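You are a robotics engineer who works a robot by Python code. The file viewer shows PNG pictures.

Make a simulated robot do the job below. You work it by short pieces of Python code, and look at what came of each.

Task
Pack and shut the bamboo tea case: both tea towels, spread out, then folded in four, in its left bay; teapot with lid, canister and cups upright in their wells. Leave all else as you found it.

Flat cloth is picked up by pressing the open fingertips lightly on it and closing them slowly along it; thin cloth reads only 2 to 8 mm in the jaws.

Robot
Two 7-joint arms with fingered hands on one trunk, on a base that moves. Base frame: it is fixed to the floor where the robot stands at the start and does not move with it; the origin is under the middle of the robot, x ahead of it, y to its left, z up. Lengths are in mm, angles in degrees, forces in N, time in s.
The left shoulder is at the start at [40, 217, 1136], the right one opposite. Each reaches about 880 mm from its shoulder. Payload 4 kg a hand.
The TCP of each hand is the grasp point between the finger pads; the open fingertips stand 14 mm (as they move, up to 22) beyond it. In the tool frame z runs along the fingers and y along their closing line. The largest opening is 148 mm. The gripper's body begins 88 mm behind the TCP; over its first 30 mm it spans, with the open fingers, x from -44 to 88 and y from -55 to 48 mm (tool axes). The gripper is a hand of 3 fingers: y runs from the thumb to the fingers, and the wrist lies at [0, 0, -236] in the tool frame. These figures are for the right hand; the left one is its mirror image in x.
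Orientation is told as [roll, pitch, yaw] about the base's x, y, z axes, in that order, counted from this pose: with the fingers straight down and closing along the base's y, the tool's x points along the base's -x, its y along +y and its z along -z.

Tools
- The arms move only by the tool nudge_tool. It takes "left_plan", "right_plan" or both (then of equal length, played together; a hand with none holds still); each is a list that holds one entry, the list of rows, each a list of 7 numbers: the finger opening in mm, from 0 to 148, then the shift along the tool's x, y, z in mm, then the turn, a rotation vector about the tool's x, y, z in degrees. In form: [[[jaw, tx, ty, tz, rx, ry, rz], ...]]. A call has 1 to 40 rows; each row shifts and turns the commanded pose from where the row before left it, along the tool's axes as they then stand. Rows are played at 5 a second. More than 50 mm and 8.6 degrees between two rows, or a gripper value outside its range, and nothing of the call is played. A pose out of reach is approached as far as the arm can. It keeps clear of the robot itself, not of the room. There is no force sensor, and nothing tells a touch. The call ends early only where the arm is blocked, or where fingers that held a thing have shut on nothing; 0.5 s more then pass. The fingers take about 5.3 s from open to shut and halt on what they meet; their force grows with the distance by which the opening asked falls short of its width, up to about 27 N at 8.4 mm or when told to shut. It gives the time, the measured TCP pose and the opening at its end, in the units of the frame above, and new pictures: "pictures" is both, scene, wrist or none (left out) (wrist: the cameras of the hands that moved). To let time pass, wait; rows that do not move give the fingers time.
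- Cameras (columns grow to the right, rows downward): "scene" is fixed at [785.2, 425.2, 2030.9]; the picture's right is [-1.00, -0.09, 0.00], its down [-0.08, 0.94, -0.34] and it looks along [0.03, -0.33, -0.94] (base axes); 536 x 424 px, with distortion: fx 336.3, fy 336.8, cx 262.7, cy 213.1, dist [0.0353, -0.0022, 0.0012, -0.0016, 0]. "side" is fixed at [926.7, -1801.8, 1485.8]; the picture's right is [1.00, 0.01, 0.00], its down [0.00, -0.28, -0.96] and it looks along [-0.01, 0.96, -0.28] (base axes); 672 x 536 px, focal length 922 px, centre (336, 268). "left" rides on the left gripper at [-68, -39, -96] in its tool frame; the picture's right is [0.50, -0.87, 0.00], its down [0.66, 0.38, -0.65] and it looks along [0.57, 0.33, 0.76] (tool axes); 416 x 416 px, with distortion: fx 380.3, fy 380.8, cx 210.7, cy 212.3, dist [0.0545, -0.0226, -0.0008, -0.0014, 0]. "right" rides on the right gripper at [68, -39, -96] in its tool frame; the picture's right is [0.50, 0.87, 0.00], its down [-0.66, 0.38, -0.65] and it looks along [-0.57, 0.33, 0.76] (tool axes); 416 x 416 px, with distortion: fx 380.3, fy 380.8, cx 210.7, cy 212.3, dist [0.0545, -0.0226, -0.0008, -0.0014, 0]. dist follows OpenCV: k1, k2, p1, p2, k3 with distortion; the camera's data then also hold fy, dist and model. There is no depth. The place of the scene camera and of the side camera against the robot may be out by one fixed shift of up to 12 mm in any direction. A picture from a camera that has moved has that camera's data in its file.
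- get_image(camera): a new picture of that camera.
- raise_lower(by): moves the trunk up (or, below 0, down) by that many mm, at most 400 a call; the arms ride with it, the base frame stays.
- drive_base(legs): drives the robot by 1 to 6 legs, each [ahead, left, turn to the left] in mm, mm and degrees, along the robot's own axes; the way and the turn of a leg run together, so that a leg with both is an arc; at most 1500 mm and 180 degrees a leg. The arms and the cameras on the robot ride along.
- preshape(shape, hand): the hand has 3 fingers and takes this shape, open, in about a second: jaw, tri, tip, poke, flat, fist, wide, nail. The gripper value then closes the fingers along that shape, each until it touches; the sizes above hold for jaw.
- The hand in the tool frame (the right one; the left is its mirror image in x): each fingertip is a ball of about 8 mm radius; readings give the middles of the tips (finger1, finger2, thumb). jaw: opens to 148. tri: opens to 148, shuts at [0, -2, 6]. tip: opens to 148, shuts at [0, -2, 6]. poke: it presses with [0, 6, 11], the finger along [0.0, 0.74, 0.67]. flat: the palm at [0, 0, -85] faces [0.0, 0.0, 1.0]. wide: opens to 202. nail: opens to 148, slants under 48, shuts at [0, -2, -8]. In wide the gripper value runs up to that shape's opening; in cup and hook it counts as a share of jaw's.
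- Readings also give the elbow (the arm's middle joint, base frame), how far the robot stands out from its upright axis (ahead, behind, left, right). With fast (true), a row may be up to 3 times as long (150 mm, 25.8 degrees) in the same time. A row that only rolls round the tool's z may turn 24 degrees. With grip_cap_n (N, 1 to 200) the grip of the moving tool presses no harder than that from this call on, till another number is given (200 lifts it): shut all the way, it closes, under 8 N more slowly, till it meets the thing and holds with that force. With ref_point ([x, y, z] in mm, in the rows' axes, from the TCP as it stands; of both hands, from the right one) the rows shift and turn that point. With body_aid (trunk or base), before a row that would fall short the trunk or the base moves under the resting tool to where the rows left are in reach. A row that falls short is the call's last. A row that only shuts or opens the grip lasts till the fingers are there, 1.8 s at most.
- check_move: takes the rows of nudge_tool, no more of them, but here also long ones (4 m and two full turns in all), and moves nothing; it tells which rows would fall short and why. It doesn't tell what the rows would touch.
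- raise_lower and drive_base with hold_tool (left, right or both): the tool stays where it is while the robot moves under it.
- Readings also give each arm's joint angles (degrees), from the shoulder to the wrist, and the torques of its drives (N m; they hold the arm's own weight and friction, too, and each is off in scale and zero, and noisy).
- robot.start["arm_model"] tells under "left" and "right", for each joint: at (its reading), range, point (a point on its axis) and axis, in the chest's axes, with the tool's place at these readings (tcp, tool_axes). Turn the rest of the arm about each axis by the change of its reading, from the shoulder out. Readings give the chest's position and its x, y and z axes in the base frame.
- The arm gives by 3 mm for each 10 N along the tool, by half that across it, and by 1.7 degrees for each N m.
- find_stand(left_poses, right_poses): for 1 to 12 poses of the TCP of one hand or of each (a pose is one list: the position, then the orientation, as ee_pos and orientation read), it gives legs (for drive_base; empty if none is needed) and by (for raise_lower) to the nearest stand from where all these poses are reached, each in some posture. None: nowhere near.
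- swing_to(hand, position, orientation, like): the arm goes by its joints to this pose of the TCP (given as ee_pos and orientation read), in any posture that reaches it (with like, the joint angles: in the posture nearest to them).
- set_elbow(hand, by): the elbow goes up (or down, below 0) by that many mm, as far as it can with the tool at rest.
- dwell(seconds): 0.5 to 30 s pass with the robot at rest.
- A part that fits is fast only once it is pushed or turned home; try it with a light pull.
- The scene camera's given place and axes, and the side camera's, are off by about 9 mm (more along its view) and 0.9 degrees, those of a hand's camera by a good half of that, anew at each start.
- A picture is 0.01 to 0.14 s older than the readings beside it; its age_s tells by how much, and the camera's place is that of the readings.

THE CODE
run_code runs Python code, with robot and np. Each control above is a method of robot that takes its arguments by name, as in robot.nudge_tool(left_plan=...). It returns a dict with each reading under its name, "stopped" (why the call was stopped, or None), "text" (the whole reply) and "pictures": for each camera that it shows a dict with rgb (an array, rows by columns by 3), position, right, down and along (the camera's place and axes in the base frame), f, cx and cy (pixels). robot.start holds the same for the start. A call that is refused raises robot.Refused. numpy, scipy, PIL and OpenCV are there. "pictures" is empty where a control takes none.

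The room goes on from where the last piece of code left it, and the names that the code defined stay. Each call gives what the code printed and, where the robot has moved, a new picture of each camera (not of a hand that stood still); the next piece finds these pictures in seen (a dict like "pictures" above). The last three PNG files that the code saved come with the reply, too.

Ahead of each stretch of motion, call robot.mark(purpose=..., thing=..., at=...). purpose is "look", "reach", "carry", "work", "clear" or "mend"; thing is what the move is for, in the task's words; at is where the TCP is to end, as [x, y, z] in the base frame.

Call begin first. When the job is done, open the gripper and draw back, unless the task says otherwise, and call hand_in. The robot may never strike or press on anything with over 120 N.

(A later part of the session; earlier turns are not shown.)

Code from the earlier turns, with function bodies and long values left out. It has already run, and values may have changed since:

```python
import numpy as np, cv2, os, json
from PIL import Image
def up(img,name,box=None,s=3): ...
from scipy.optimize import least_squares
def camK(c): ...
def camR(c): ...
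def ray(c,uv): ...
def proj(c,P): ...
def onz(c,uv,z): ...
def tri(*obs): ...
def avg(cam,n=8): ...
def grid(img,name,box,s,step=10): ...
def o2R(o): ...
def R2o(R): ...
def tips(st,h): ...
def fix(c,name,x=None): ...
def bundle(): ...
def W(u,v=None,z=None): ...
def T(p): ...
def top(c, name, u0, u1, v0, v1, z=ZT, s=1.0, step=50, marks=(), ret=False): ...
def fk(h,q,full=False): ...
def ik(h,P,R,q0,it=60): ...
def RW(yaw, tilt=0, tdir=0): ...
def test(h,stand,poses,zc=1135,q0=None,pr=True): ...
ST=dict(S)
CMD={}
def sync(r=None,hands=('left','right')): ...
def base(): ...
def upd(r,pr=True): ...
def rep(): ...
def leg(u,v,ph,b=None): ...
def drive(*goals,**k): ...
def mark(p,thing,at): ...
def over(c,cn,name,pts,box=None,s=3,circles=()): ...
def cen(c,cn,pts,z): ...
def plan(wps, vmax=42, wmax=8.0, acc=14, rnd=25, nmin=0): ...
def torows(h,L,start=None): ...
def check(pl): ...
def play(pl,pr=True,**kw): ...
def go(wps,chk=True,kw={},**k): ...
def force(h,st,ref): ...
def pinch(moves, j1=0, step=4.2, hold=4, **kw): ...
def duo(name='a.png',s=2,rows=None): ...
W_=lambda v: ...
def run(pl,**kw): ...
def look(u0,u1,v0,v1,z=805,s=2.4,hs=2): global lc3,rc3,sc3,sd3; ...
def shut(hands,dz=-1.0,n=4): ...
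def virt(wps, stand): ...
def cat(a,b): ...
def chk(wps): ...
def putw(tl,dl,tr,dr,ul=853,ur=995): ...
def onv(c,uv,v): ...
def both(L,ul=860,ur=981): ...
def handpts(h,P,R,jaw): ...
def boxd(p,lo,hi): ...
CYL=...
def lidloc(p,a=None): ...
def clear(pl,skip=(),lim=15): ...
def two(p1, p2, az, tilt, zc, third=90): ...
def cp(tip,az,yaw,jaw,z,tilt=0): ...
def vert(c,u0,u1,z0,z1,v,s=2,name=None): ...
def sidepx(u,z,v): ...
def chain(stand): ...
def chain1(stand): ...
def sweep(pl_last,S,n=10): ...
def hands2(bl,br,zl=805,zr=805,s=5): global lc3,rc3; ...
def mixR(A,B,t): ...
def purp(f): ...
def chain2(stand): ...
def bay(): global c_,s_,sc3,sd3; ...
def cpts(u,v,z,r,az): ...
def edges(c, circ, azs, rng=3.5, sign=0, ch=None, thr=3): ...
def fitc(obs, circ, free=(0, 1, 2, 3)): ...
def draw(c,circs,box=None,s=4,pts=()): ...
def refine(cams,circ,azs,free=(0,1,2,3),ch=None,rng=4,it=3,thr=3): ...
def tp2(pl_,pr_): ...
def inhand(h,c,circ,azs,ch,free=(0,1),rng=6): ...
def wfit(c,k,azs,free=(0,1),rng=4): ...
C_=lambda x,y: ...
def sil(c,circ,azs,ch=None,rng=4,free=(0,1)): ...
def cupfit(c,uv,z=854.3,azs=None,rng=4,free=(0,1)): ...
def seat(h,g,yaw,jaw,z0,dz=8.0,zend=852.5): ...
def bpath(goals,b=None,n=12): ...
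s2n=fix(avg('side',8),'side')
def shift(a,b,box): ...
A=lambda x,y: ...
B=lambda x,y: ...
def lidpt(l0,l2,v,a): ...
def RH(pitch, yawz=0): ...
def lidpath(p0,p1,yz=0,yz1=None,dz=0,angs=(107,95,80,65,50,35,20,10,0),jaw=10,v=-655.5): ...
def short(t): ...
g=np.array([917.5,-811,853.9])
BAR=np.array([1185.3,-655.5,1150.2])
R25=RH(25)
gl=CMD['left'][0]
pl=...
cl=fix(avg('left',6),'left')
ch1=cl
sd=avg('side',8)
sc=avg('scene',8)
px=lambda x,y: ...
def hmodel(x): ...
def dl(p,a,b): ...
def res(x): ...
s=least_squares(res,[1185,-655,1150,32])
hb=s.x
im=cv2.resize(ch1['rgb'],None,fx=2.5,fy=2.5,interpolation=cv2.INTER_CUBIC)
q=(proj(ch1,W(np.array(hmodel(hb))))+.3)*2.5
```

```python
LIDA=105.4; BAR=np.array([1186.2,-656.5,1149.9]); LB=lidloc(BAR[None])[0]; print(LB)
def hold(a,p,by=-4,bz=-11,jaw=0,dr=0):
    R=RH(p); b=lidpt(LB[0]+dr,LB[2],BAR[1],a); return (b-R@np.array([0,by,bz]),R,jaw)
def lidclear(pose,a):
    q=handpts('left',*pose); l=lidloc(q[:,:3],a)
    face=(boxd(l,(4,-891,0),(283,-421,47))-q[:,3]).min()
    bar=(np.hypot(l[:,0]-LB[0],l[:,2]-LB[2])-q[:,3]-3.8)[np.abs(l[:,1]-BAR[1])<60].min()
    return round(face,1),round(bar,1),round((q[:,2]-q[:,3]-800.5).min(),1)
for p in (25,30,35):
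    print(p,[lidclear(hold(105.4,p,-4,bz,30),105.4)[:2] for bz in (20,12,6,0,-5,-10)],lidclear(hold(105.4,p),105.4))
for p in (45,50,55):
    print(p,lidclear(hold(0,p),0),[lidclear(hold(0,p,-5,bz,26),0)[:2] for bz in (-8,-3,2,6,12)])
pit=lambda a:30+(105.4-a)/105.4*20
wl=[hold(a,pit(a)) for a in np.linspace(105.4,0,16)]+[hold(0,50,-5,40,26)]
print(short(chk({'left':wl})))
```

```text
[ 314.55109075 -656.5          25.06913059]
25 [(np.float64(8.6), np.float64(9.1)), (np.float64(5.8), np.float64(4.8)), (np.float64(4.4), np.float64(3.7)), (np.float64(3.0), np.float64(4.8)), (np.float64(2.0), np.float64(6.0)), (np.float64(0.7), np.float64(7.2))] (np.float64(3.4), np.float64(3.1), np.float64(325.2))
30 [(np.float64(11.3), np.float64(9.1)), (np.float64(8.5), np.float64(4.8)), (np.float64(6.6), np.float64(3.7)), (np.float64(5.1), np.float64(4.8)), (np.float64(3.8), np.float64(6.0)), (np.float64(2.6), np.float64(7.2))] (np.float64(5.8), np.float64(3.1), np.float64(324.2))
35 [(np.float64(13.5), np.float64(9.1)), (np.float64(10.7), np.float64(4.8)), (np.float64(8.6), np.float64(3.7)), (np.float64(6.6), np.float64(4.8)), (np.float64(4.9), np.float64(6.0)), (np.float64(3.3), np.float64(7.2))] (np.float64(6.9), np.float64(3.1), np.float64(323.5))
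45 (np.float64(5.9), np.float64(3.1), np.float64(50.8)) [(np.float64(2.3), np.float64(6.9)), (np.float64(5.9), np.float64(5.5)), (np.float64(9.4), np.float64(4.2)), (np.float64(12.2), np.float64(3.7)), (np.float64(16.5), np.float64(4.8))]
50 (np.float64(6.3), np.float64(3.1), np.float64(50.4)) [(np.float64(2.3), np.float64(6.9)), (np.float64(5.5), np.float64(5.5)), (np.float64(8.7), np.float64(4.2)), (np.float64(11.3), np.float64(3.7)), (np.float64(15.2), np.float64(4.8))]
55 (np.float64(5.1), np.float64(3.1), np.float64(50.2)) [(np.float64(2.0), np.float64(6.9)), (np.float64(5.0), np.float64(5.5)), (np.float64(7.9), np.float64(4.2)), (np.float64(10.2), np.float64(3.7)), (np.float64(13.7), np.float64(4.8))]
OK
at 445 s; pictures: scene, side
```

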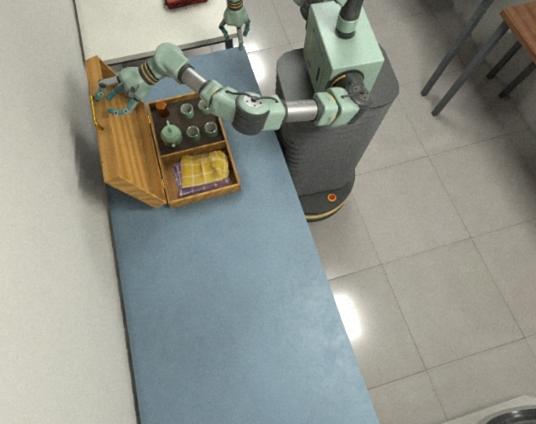

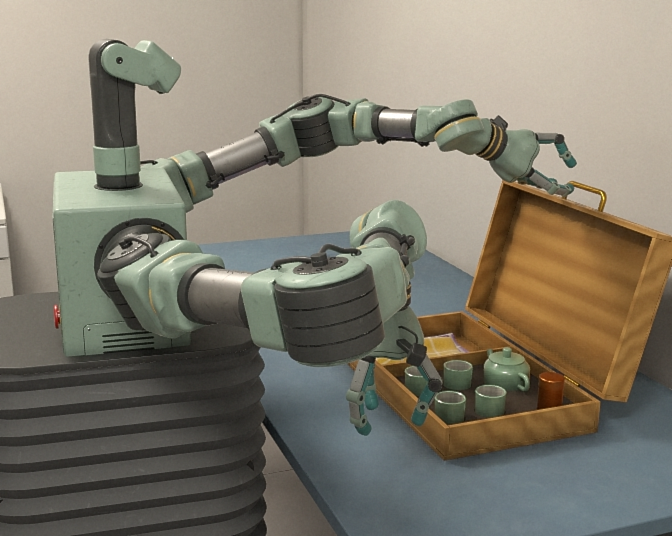

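```python
OFF=np.array([.8,-1.5,0])
def sh(p,o=None): return (p[0]+(OFF if o is None else o),p[1],p[2])
pl=plan({'left':[sh(hold(105.4,30,-4,22,30)),sh(hold(105.4,30,-4,-10,30))]},vmax=13,wmax=4,acc=5,rnd=4)
print([lidclear(p,105.4)[:2] for p in pl['left']])
ref=dict(ST); run(pl); print(force('left',ST,ref))
cl=fix(avg('left',4),'left')
im=cv2.resize(cl['rgb'],None,fx=2.4,fy=2.4,interpolation=cv2.INTER_CUBIC); q=(proj(cl,W(np.array(hmodel(hb))))+.3)*2.4
for i,j in((0,2),(2,3),(3,1)): cv2.line(im,tuple(q[i].astype(int)),tuple(q[j].astype(int)),(0,0,255),1)
Image.fromarray(im).save('a.png'); up(avg('side',6)['rgb'],'b.png',(530,140,630,230),9)
```

```text
[(np.float64(28.3), np.float64(39.0)), (np.float64(22.1), np.float64(31.2)), (np.float64(15.9), np.float64(21.2)), (np.float64(12.7), np.float64(11.8)), (np.float64(9.2), np.float64(4.9)), (np.float64(6.0), np.float64(3.8)), (np.float64(3.8), np.float64(6.0)), (np.float64(2.8), np.float64(7.0))]
t 446.6 stopped None base [ 336.4 -676.1   -5.1] chest z 1135.5
left [1193.4 -656.  1142.6] [-60.    0.1  90.1] w 28.3 err [-0.3  2.   1.2] q [103.1, 1.5, -94.5, 33.3, -137.0, 61.2, 32.5]
right [  639.9 -1010.4   960.6] [-0.1  0.1 59.9] w 69.6 err [-0.1 -0.4  0.6] q [116.0, 69.1, -106.4, 136.2, -113.1, 108.3, 56.2]
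[1.1 0.1 1.4]
at 447 s; pictures: scene, left, side, a.png, b.png
```

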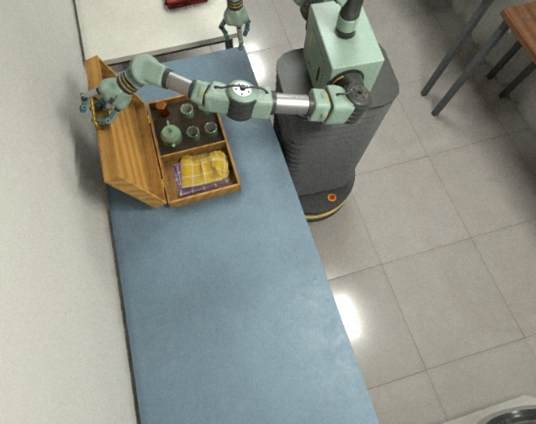

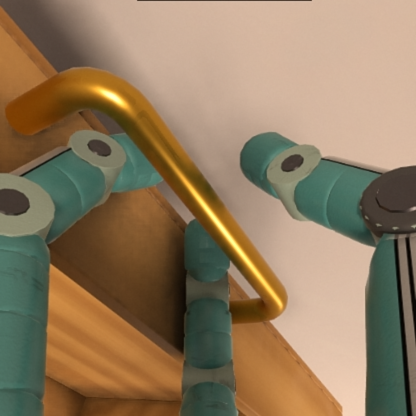

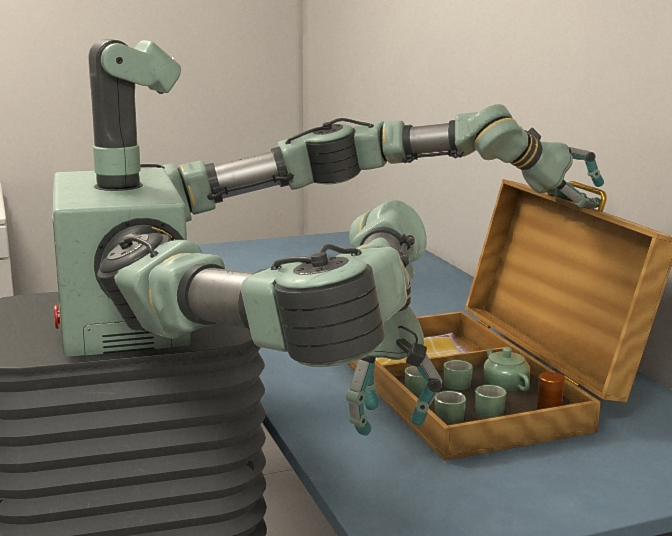

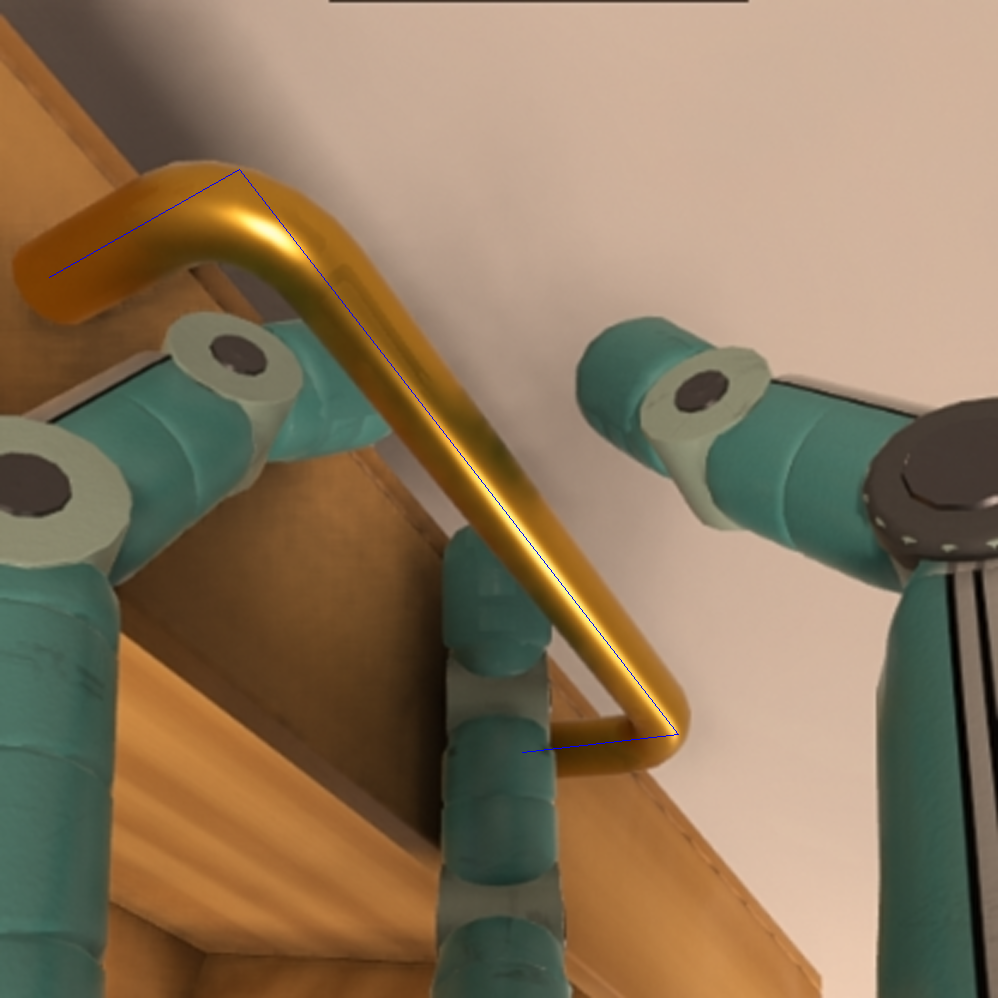

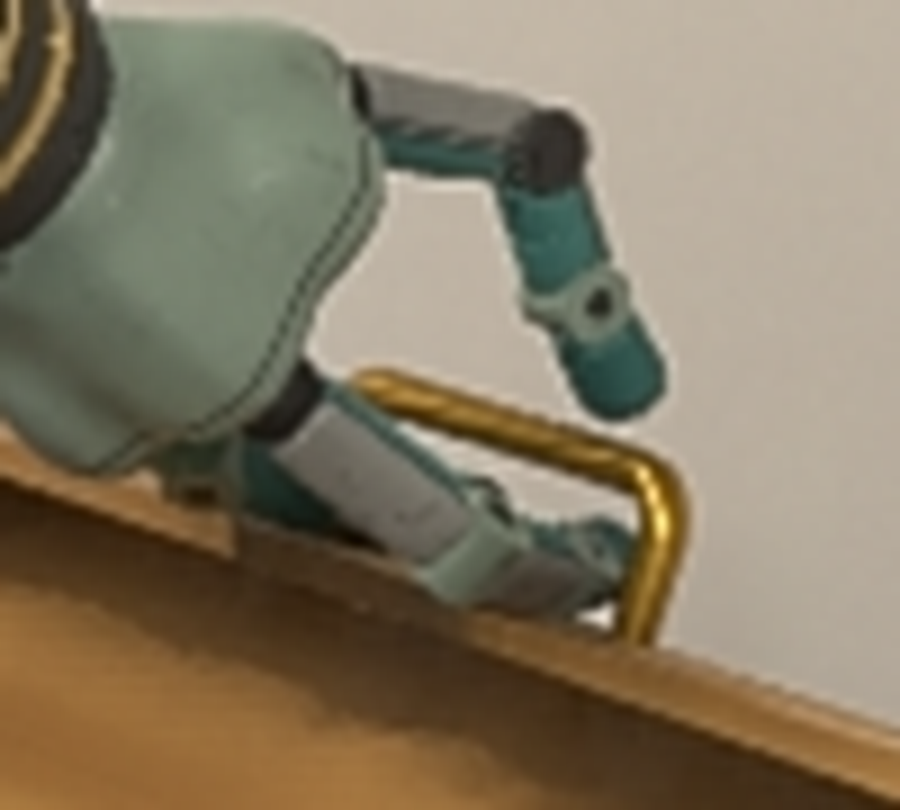

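```python
OFF=np.array([.3,-1.8,-.5])
p0=sh(hold(105.4,30,-4,-11,0))
run({'left':[(p0[0],p0[1],j) for j in (22,14,0,0,0,0)]},grip_cap_n=200)
print(ST['left_fingertips']); ref=dict(ST)
mark('work','lid of the tea case',tuple(hold(0,50)[0]))
run({'left':[sh(hold(a,pit(a))) for a in (104.7,103.5,102,100.5,99)]})
print(force('left',ST,ref),ST['left_fingertips'])
def barfit(c,a0):
    # lid angle from the bar's outline in the hand camera
    hsv=cv2.cvtColor(c['rgb'],cv2.COLOR_RGB2HSV); return hsv
def showlid(a,name='a.png'):
    cl=fix(avg('left',3),'left'); im=cv2.resize(cl['rgb'],None,fx=2,fy=2,interpolation=cv2.INTER_CUBIC)
    pts=[lidpt(l0,LB[2],BAR[1]+dv,a) for l0,dv in((LB[0]-31,54),(LB[0],54),(LB[0],-56),(LB[0]-31,-56))]
    q=(proj(cl,W(np.array(pts)))+.25)*2
    for i in range(3): cv2.line(im,tuple(q[i].astype(int)),tuple(q[i+1].astype(int)),(0,0,255),1)
    Image.fromarray(im).save(name); return cl
showlid(99)
s2m=fix(avg('side',5),'side'); print('case shift',shift(s2n,s2m,(520,420,600,450)))
```

```text
t 449.7 stopped None base [ 336.4 -676.1   -5.1] chest z 1135.5
left [1193.4 -655.6 1140.1] [-60.    0.1  90.1] w 0.0 err [-0.6  2.7 -0.3] q [103.0, 1.9, -94.7, 34.2, -137.4, 61.3, 33.2]
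right [  640.2 -1010.5   960.4] [-0.1  0.1 59.9] w 69.6 err [ 0.2 -0.5  0.4] q [116.0, 69.1, -106.4, 136.2, -113.1, 108.3, 56.2]
[[-6.2, 4.1, 7.6], [6.5, 3.5, 7.1], [0.2, -6.8, 7.4]]
t 451.2 stopped None base [ 336.4 -676.1   -5.1] chest z 1135.5
left [1158.1 -655.4 1150.4] [-58.8   0.1  90.2] w 0.0 err [-2.   2.9 -0. ] q [106.7, 8.4, -97.7, 52.0, -141.2, 69.6, 40.9]
right [  640.1 -1010.6   960.5] [-0.1  0.1 59.9] w 69.6 err [ 0.1 -0.6  0.5] q [116.0, 69.2, -106.4, 136.2, -113.1, 108.3, 56.1]
[-3.8  2.7  1.2] [[-4.9, 1.7, 5.3], [4.8, 2.4, 4.6], [-0.5, -6.7, 4.9]]
case shift [0.04 0.06]
at 451 s; pictures: scene, left, side, a.png
```

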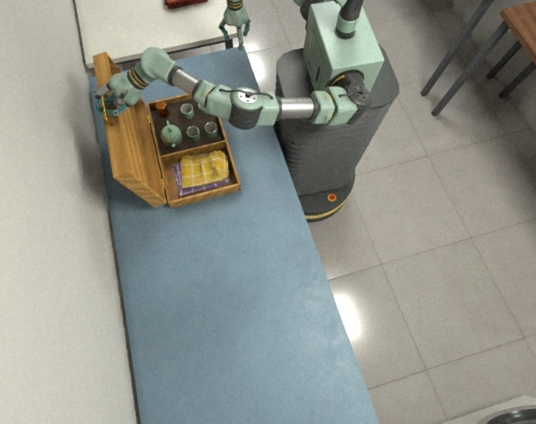

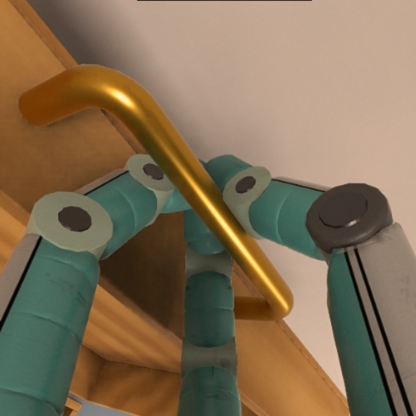

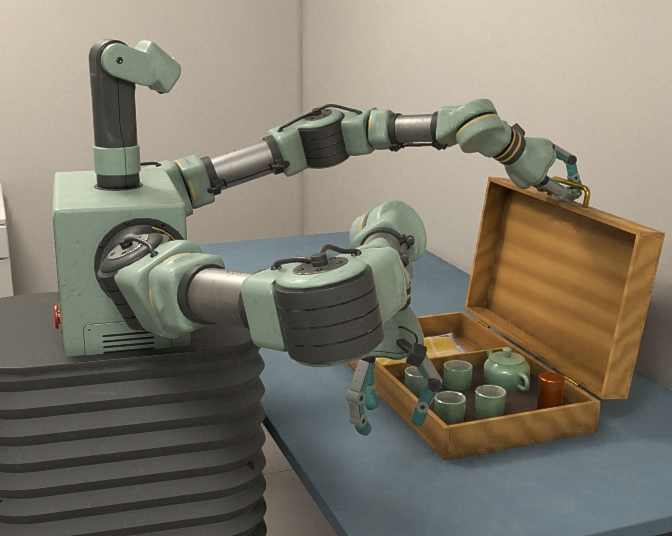

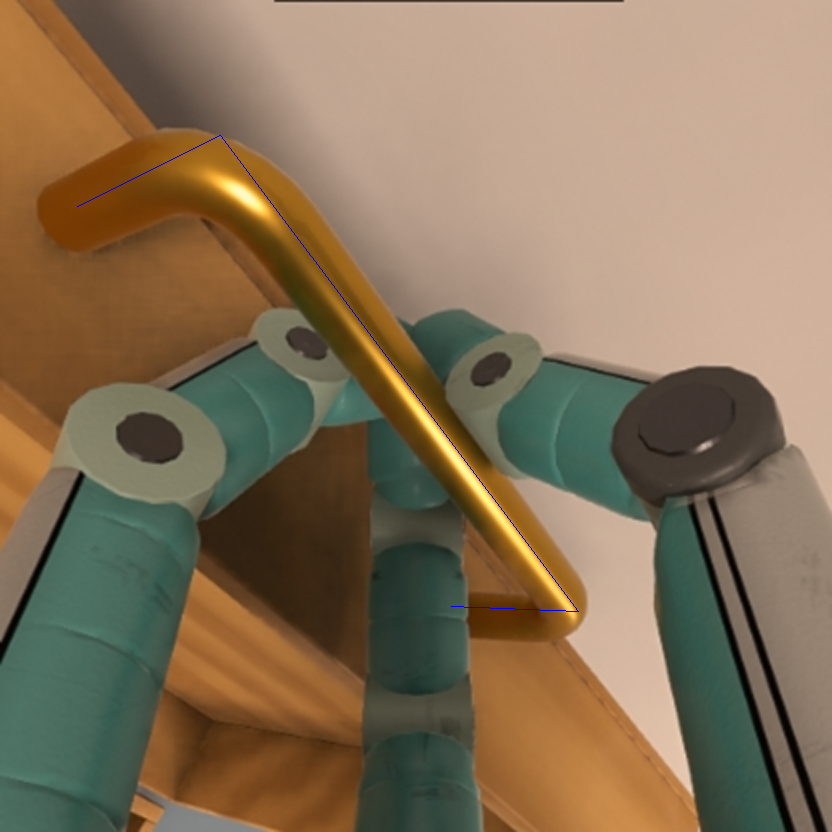

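```python
OFF=np.array([1,-1.8,0])
st=np.array([1.5,2.5,3.5]+[4.2]*17+[3.5,2.8,2,1.3]); st*= (99-10)/st.sum(); angs=99-np.cumsum(st)
pl={'left':[sh(hold(a,pit(a))) for a in angs]}
run(pl); print(force('left',ST,ref),ST['left_fingertips'])
showlid(10)
s2m=fix(avg('side',6),'side'); print('case shift',shift(s2n,s2m,(520,425,600,455))); up(s2m['rgb'],'b.png',(325,270,625,470),3.6)
```

```text
t 456.5 stopped None base [ 336.4 -676.1   -5.1] chest z 1136.2
left [ 776.9 -656.3  920. ] [-42.    0.3  90.1] w 11.9 err [-1.6  2.  -1.8] q [107.2, 11.1, -117.2, 138.6, -164.1, 111.7, 101.3]
right [  640.  -1010.7   960.2] [-0.1  0.1 59.9] w 69.6 err [ 0.  -0.7  0.2] q [115.8, 69.2, -106.5, 136.1, -113.2, 108.1, 56.1]
[2.9 6.2 9. ] [[-5.5, 0.1, 2.3], [4.4, -0.3, 2.4], [0.9, -8.8, 2.4]]
case shift [0.14 0.23]
at 456 s; pictures: scene, left, side, a.png, b.png
```

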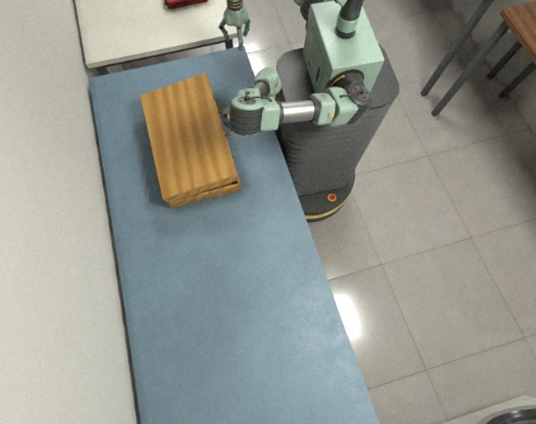

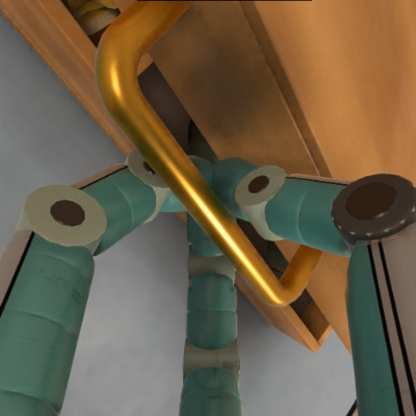

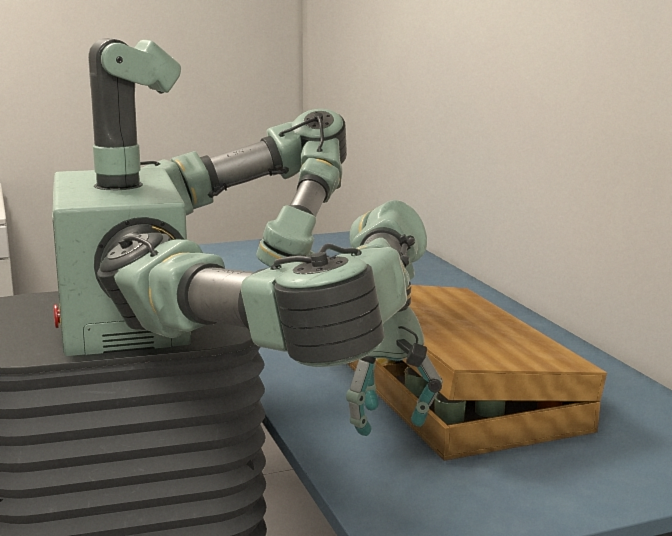

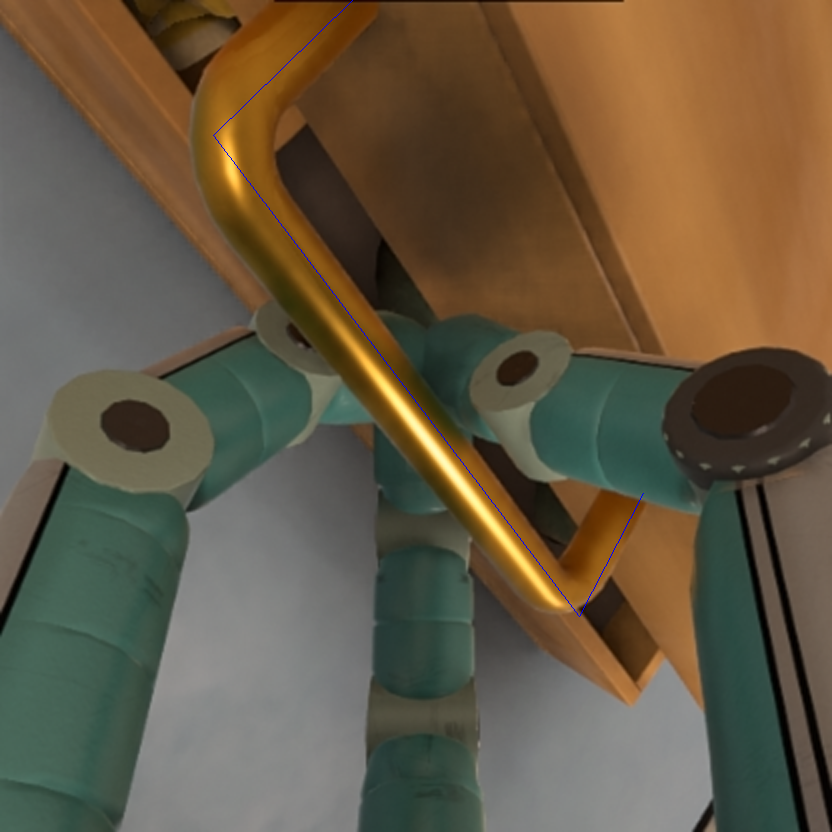

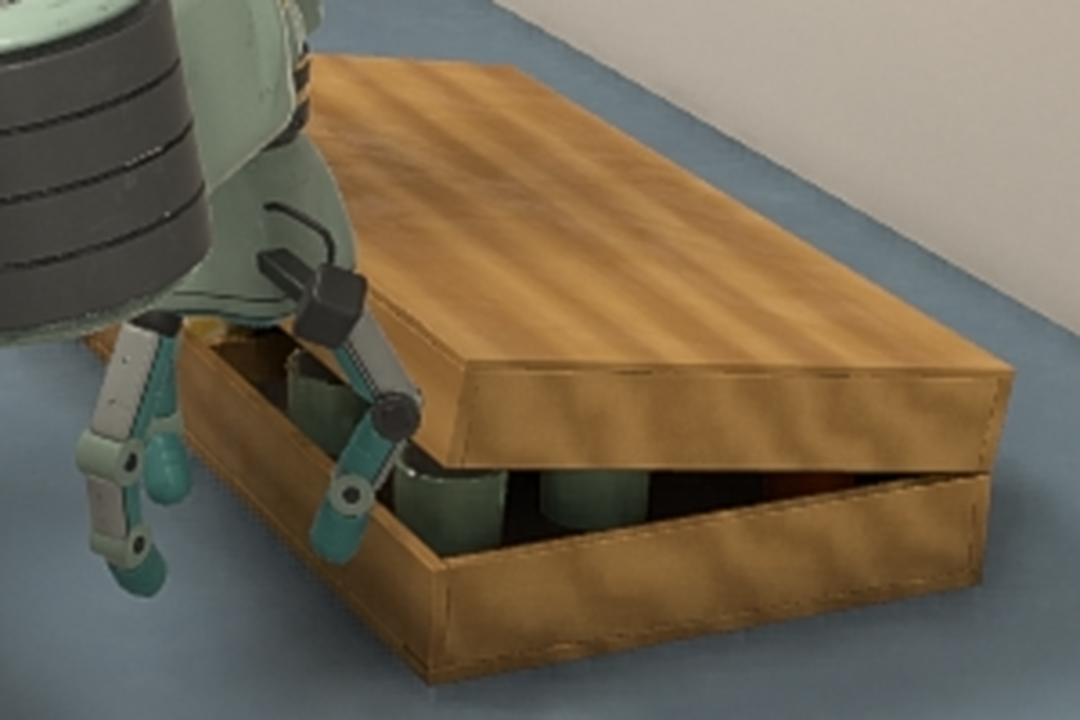

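```python
ref=dict(ST)
pl={'left':[sh(hold(a,pit(a))) for a in (8.8,7,5.2,3.6,2.3,1.3,.6,0,-.2)]}
run(pl); print(force('left',ST,ref),ST['left_fingertips'])
showlid(0)
s2m=fix(avg('side',8),'side'); up(s2m['rgb'],'b.png',(400,350,625,470),5)
up(avg('scene',8)['rgb'],'c.png',(135,75,255,215),7)
```

```text
t 458.6 stopped None base [ 336.4 -676.1   -5.1] chest z 1135.1
left [ 767.5 -656.8  865.7] [-40.3   0.1  90.1] w 11.5 err [-1.4  1.5 -0.6] q [107.6, 3.7, -129.8, 136.8, -164.5, 101.2, 117.0]
right [  639.9 -1010.8   960. ] [-0.1  0.1 59.9] w 69.6 err [-0.1 -0.8  0. ] q [115.9, 69.2, -106.5, 136.1, -113.1, 108.3, 56.1]
[ 1.9 -0.2  4.3] [[-4.9, -0.6, 1.8], [4.4, -0.3, 2.4], [0.2, -10.3, 2.5]]
at 460 s; pictures: scene, left, side, a.png, b.png, c.png
```

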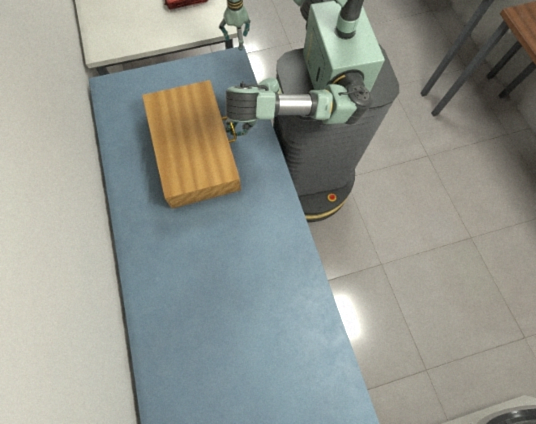

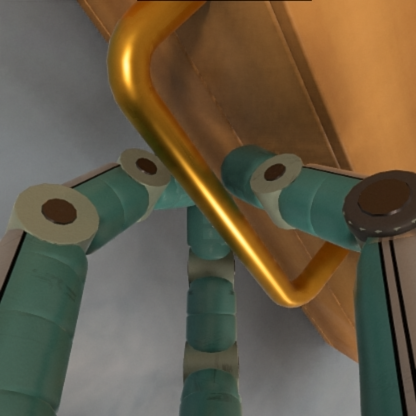

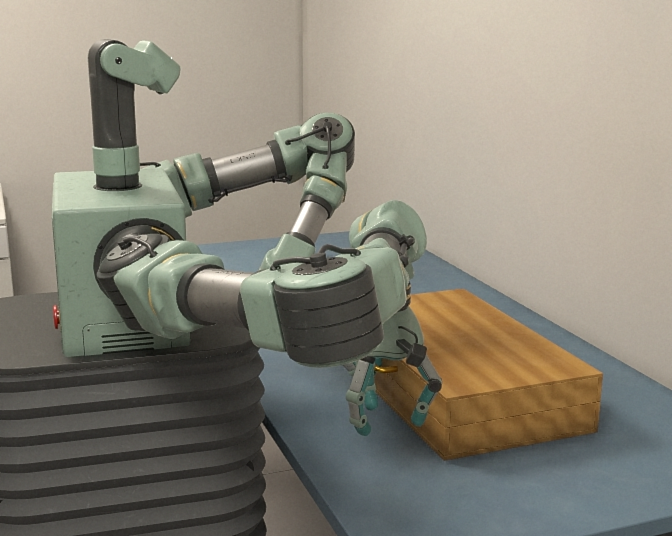

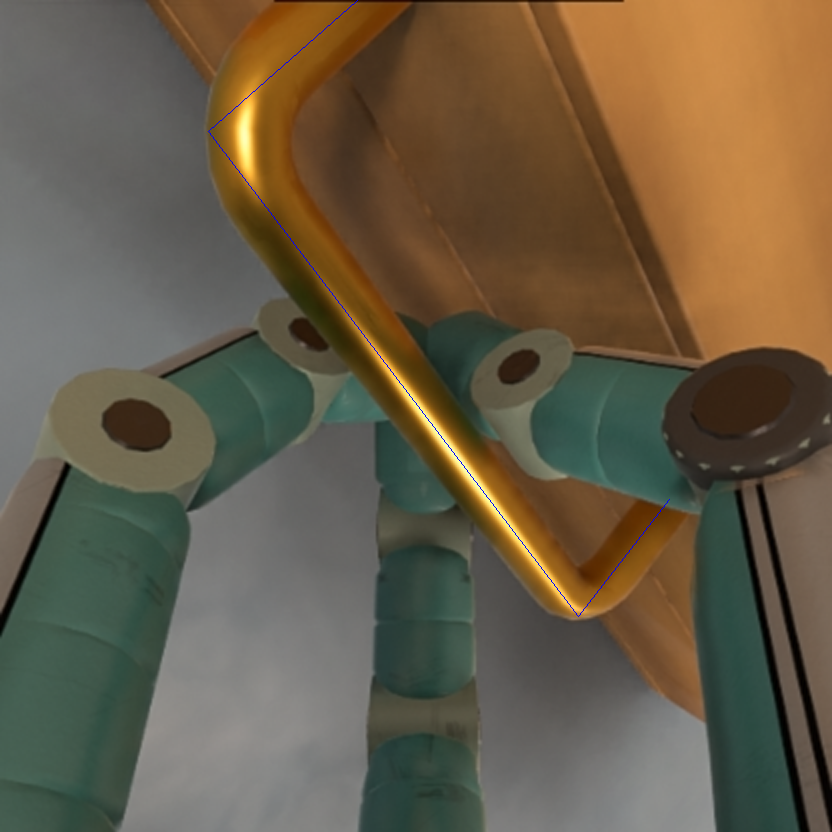

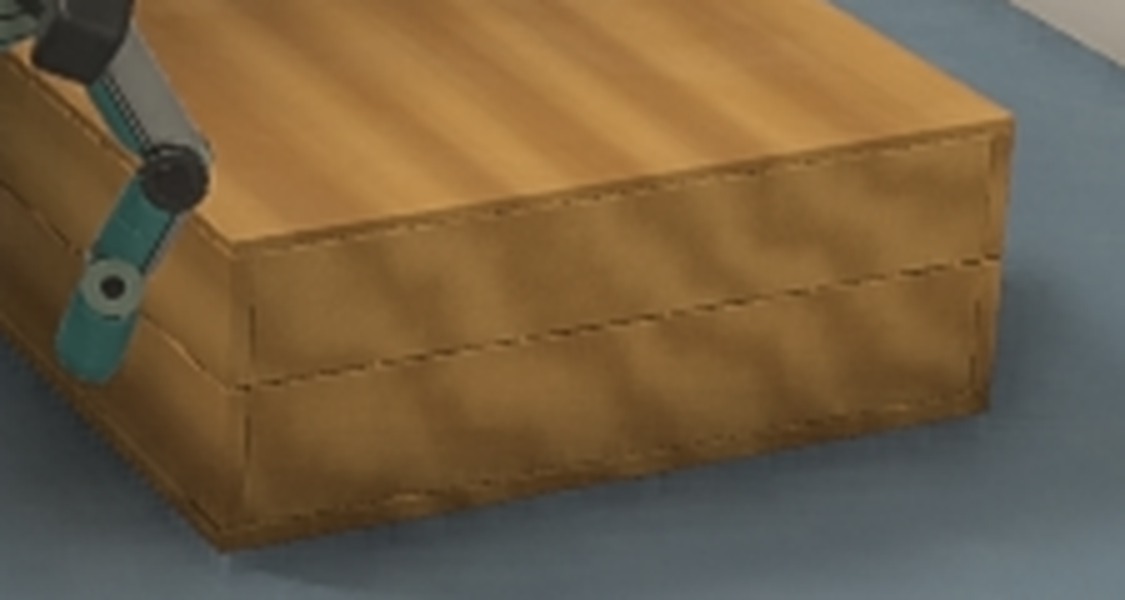

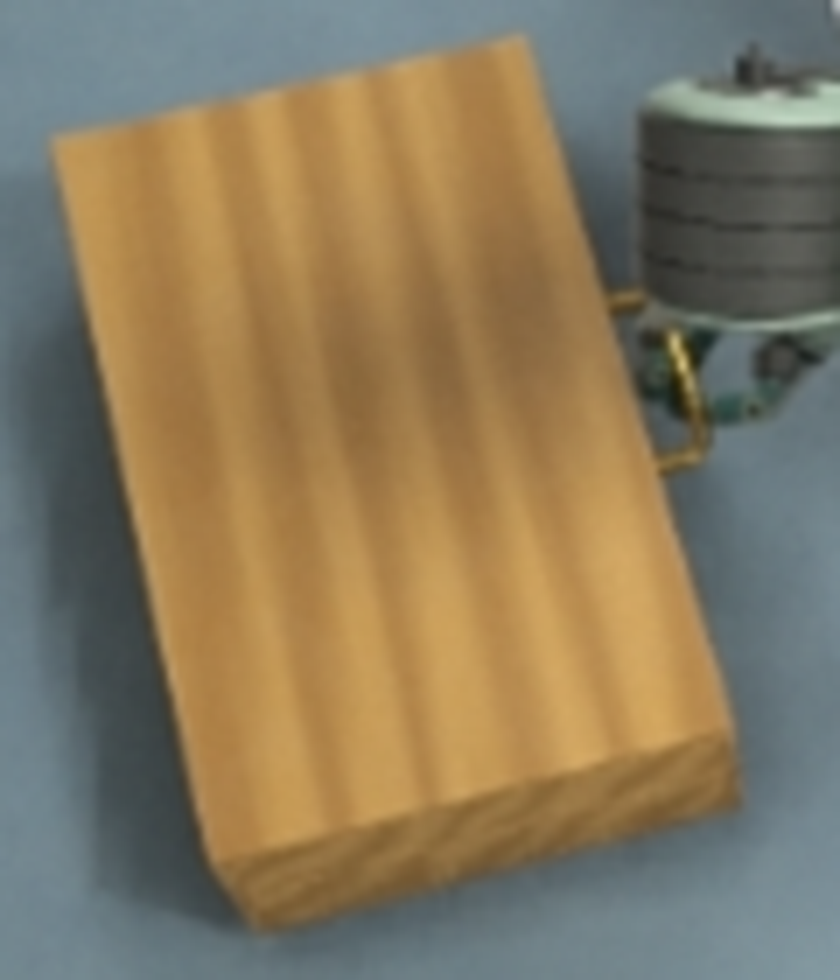

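```python
mark('clear','lid of the tea case',(690,-500,980))
OFF=np.array([1.2,-1.6,.4])
rows=[sh(hold(0,50,-4.5,bz,j)) for bz,j in ((-10,14),(-8.5,20),(-7,26),(-6,26),(-5,26))]
print([lidclear(p,0)[:2] for p in rows])
r=run({'left':rows}); print(ST['left_fingertips'])
assert not r['stopped'] and ST['left_width']>22
pl=plan({'left':[sh(hold(0,50,-5,32,28)),((700,-600,950),RH(68),50),((670,-470,980),RH(88),70)]},vmax=30,wmax=6,acc=6,rnd=8)
print([lidclear(p,0)[:2] for p in pl['left']],short(check(pl)))
run(pl)
s2m=fix(avg('side',8),'side'); up(s2m['rgb'],'b.png',(325,270,625,470),3.6)
up(avg('scene',8)['rgb'],'c.png',None,2)
```

```text
[(np.float64(4.0), np.float64(3.5)), (np.float64(2.7), np.float64(4.2)), (np.float64(1.4), np.float64(5.2)), (np.float64(2.0), np.float64(4.8)), (np.float64(2.6), np.float64(4.5))]
t 461.9 stopped None base [ 336.4 -676.1   -5.1] chest z 1135.2
left [ 764.6 -657.3  871. ] [-40.3   0.   90.1] w 26.2 err [-0.3  0.8 -1. ] q [108.2, 3.7, -129.0, 137.4, -163.8, 101.7, 116.8]
right [  639.8 -1010.7   960.3] [-0.1  0.1 59.9] w 69.6 err [-0.2 -0.7  0.3] q [115.9, 69.1, -106.5, 136.0, -113.1, 108.3, 56.0]
[[-18.5, 9.2, 6.3], [18.9, 10.5, 7.2], [0.1, -21.3, 6.1]]
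Traceback (most recent call last):
  File "code203", line 8, in <module>
    print([lidclear(p,0)[:2] for p in pl['left']],short(check(pl)))
           ~~~~~~~~^^^^^
  File "code198", line 7, in lidclear
    bar=(np.hypot(l[:,0]-LB[0],l[:,2]-LB[2])-q[:,3]-3.8)[np.abs(l[:,1]-BAR[1])<60].min()
ValueError: zero-size array to reduction operation minimum which has no identity
at 462 s; pictures: scene, left, side
```

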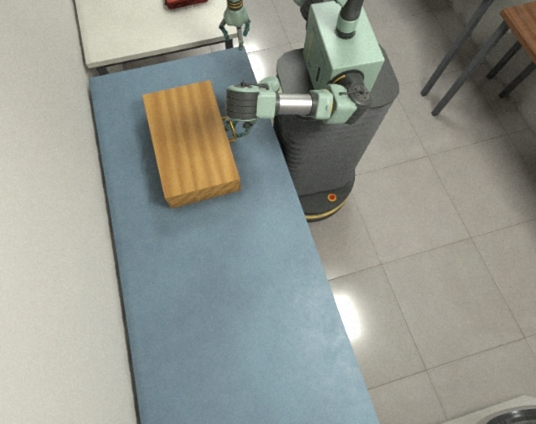

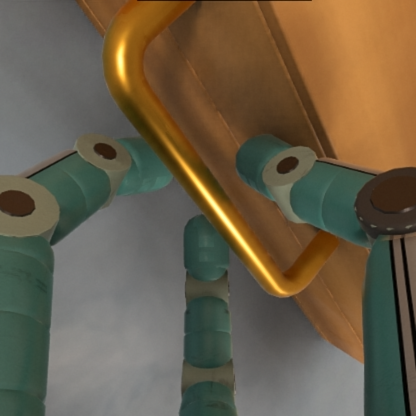

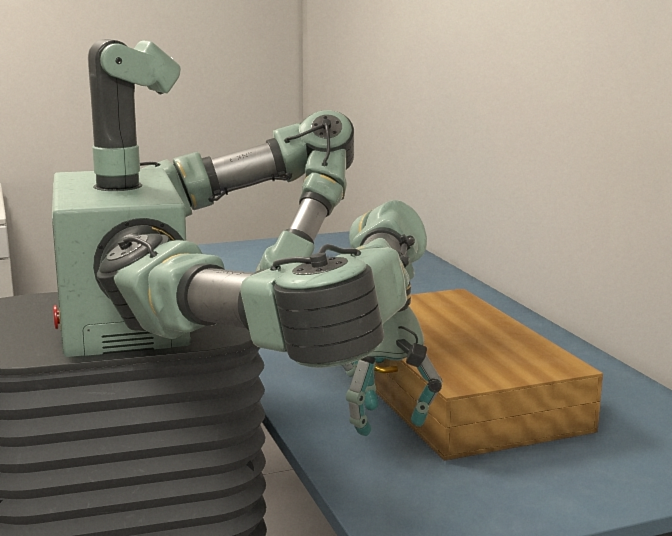

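```python
pl=plan({'left':[sh(hold(0,50,-5,32,28)),((700,-620,950),RH(68),50),((660,-530,990),RH(88),70)]},vmax=30,wmax=6,acc=6,rnd=8)
print([lidclear(p,0)[:2] for p in pl['left'][:7]],short(check(pl)))
assert min(min(lidclear(p,0)[:2]) for p in pl['left'][:7])>1.5
run(pl)
s2m=fix(avg('side',8),'side'); up(s2m['rgb'],'b.png',(325,270,625,470),3.6)
s1m=fix(avg('scene',8),'scene'); up(s1m['rgb'],'c.png',None,2)
print('case shift',shift(s2n,s2m,(520,425,600,455)))
```

```text
[(np.float64(6.4), np.float64(3.2)), (np.float64(13.9), np.float64(3.9)), (np.float64(25.4), np.float64(15.9)), (np.float64(38.1), np.float64(32.3)), (np.float64(53.7), np.float64(49.2)), (np.float64(69.7), np.float64(65.7)), (np.float64(83.2), np.float64(79.1))] OK
t 464.8 stopped None base [ 336.4 -676.1   -5.1] chest z 1135.9
left [ 659.4 -528.1  989. ] [-2.2  0.1 89.9] w 68.6 err [-0.6  1.9 -1. ] q [123.3, 43.2, -107.4, 142.6, -99.1, 90.1, 71.8]
right [  639.8 -1010.2   960.5] [-0.1  0.1 59.9] w 69.6 err [-0.2 -0.2  0.5] q [115.8, 69.2, -106.6, 135.9, -113.2, 108.1, 55.9]
case shift [0.13 0.26]
at 465 s; pictures: scene, left, side, b.png, c.png
```

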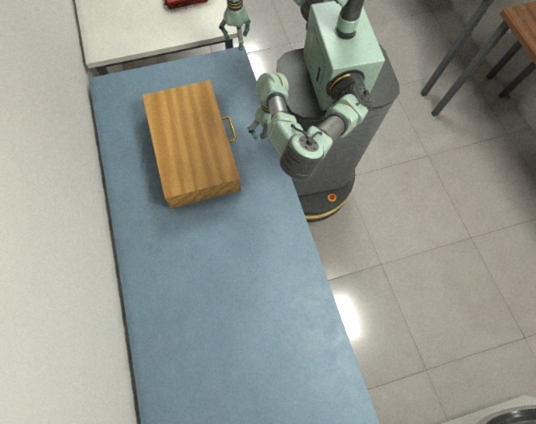

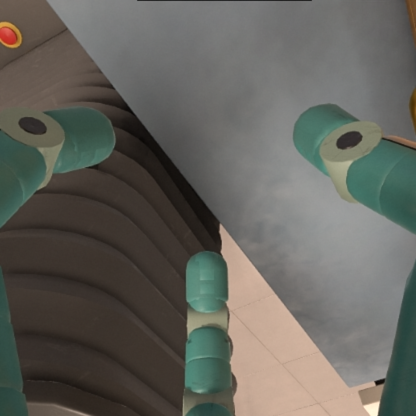

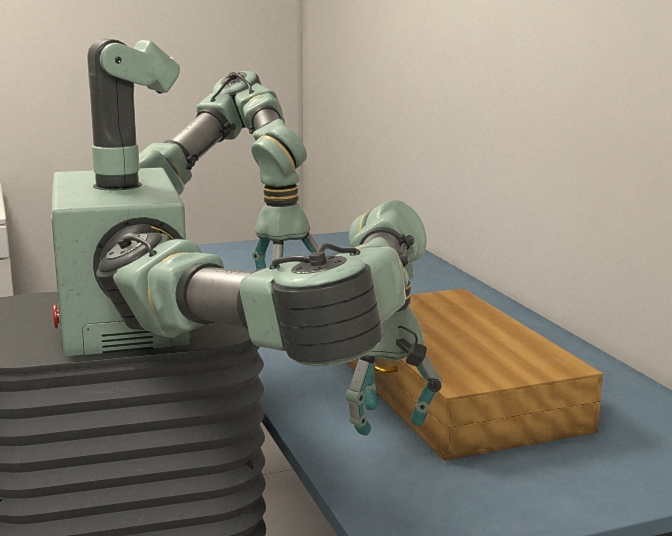

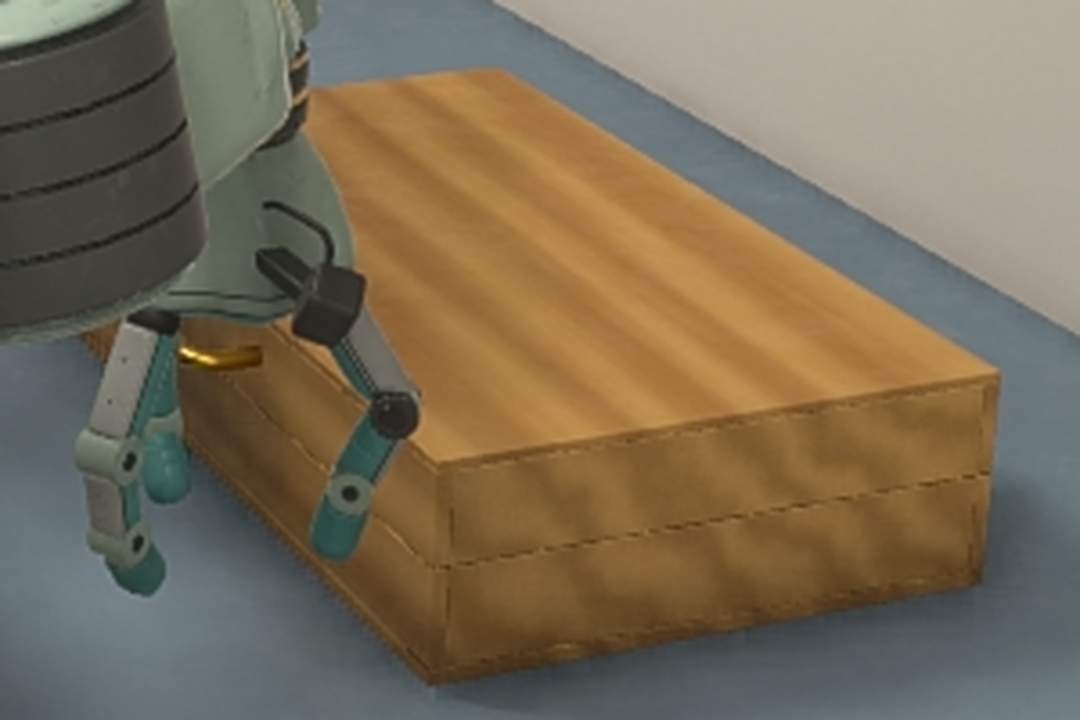

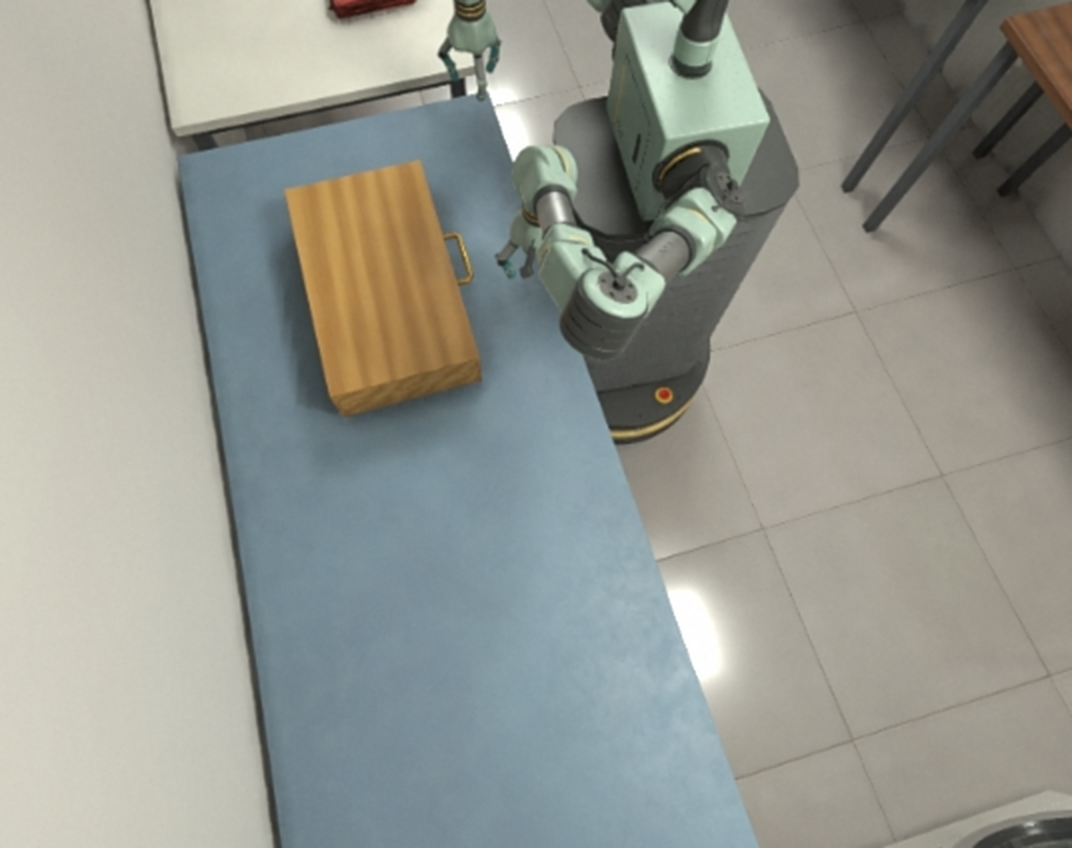

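```python
p=robot.start['pictures']; print(list(p))
up(np.hstack([p['scene']['rgb'],s1m['rgb']]),'a.png',None,1.5)
if 'side' in p: up(np.hstack([p['side']['rgb'],s2m['rgb']]),'b.png',None,1.2)
```

```text
['scene', 'right', 'left', 'side']
at 465 s; pictures: a.png, b.png
```

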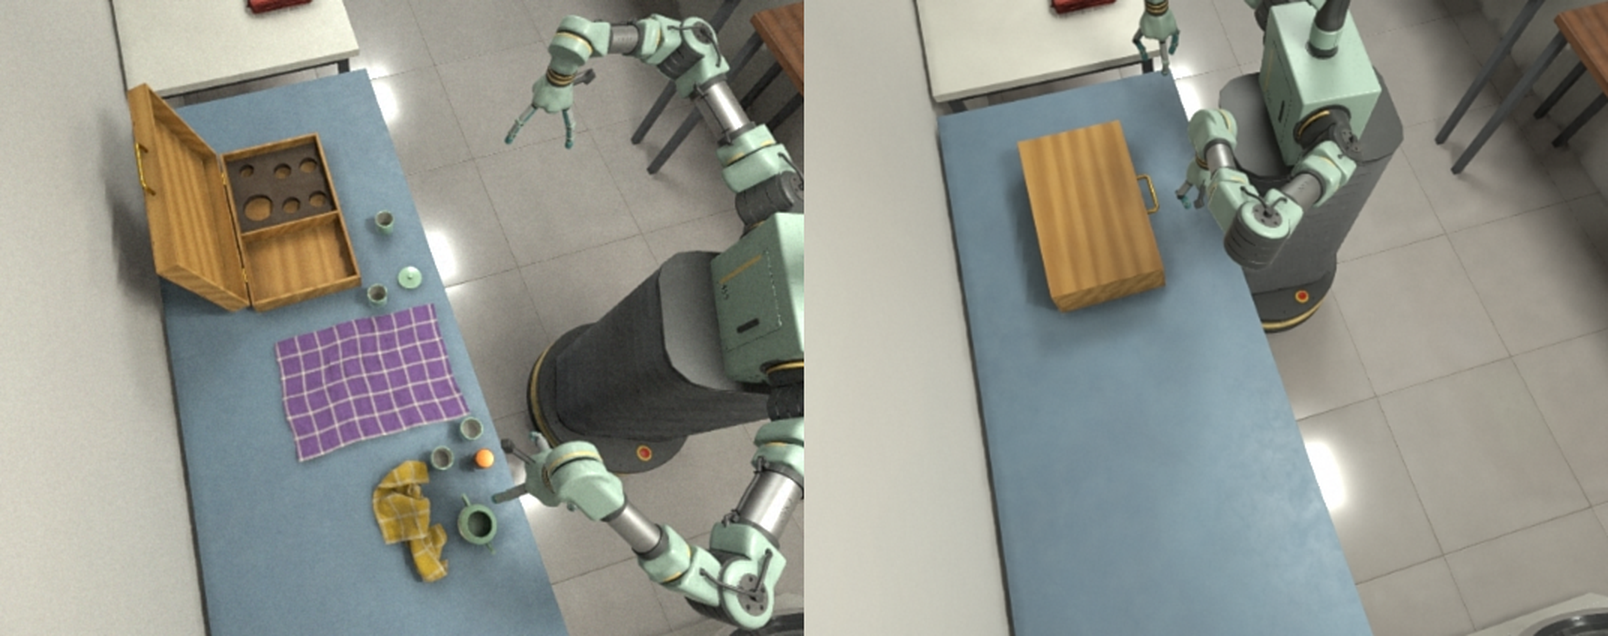

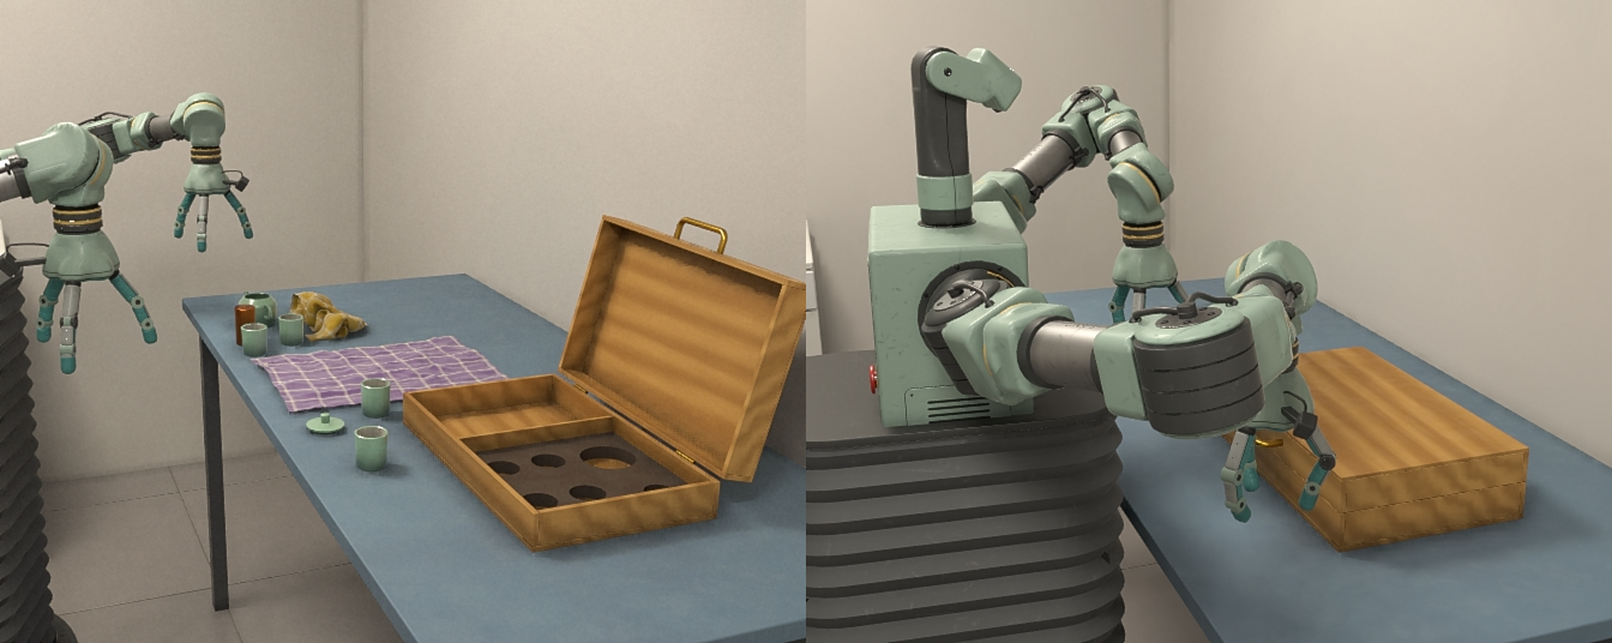

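Request:
hand_in()

```text
Handed in.
```

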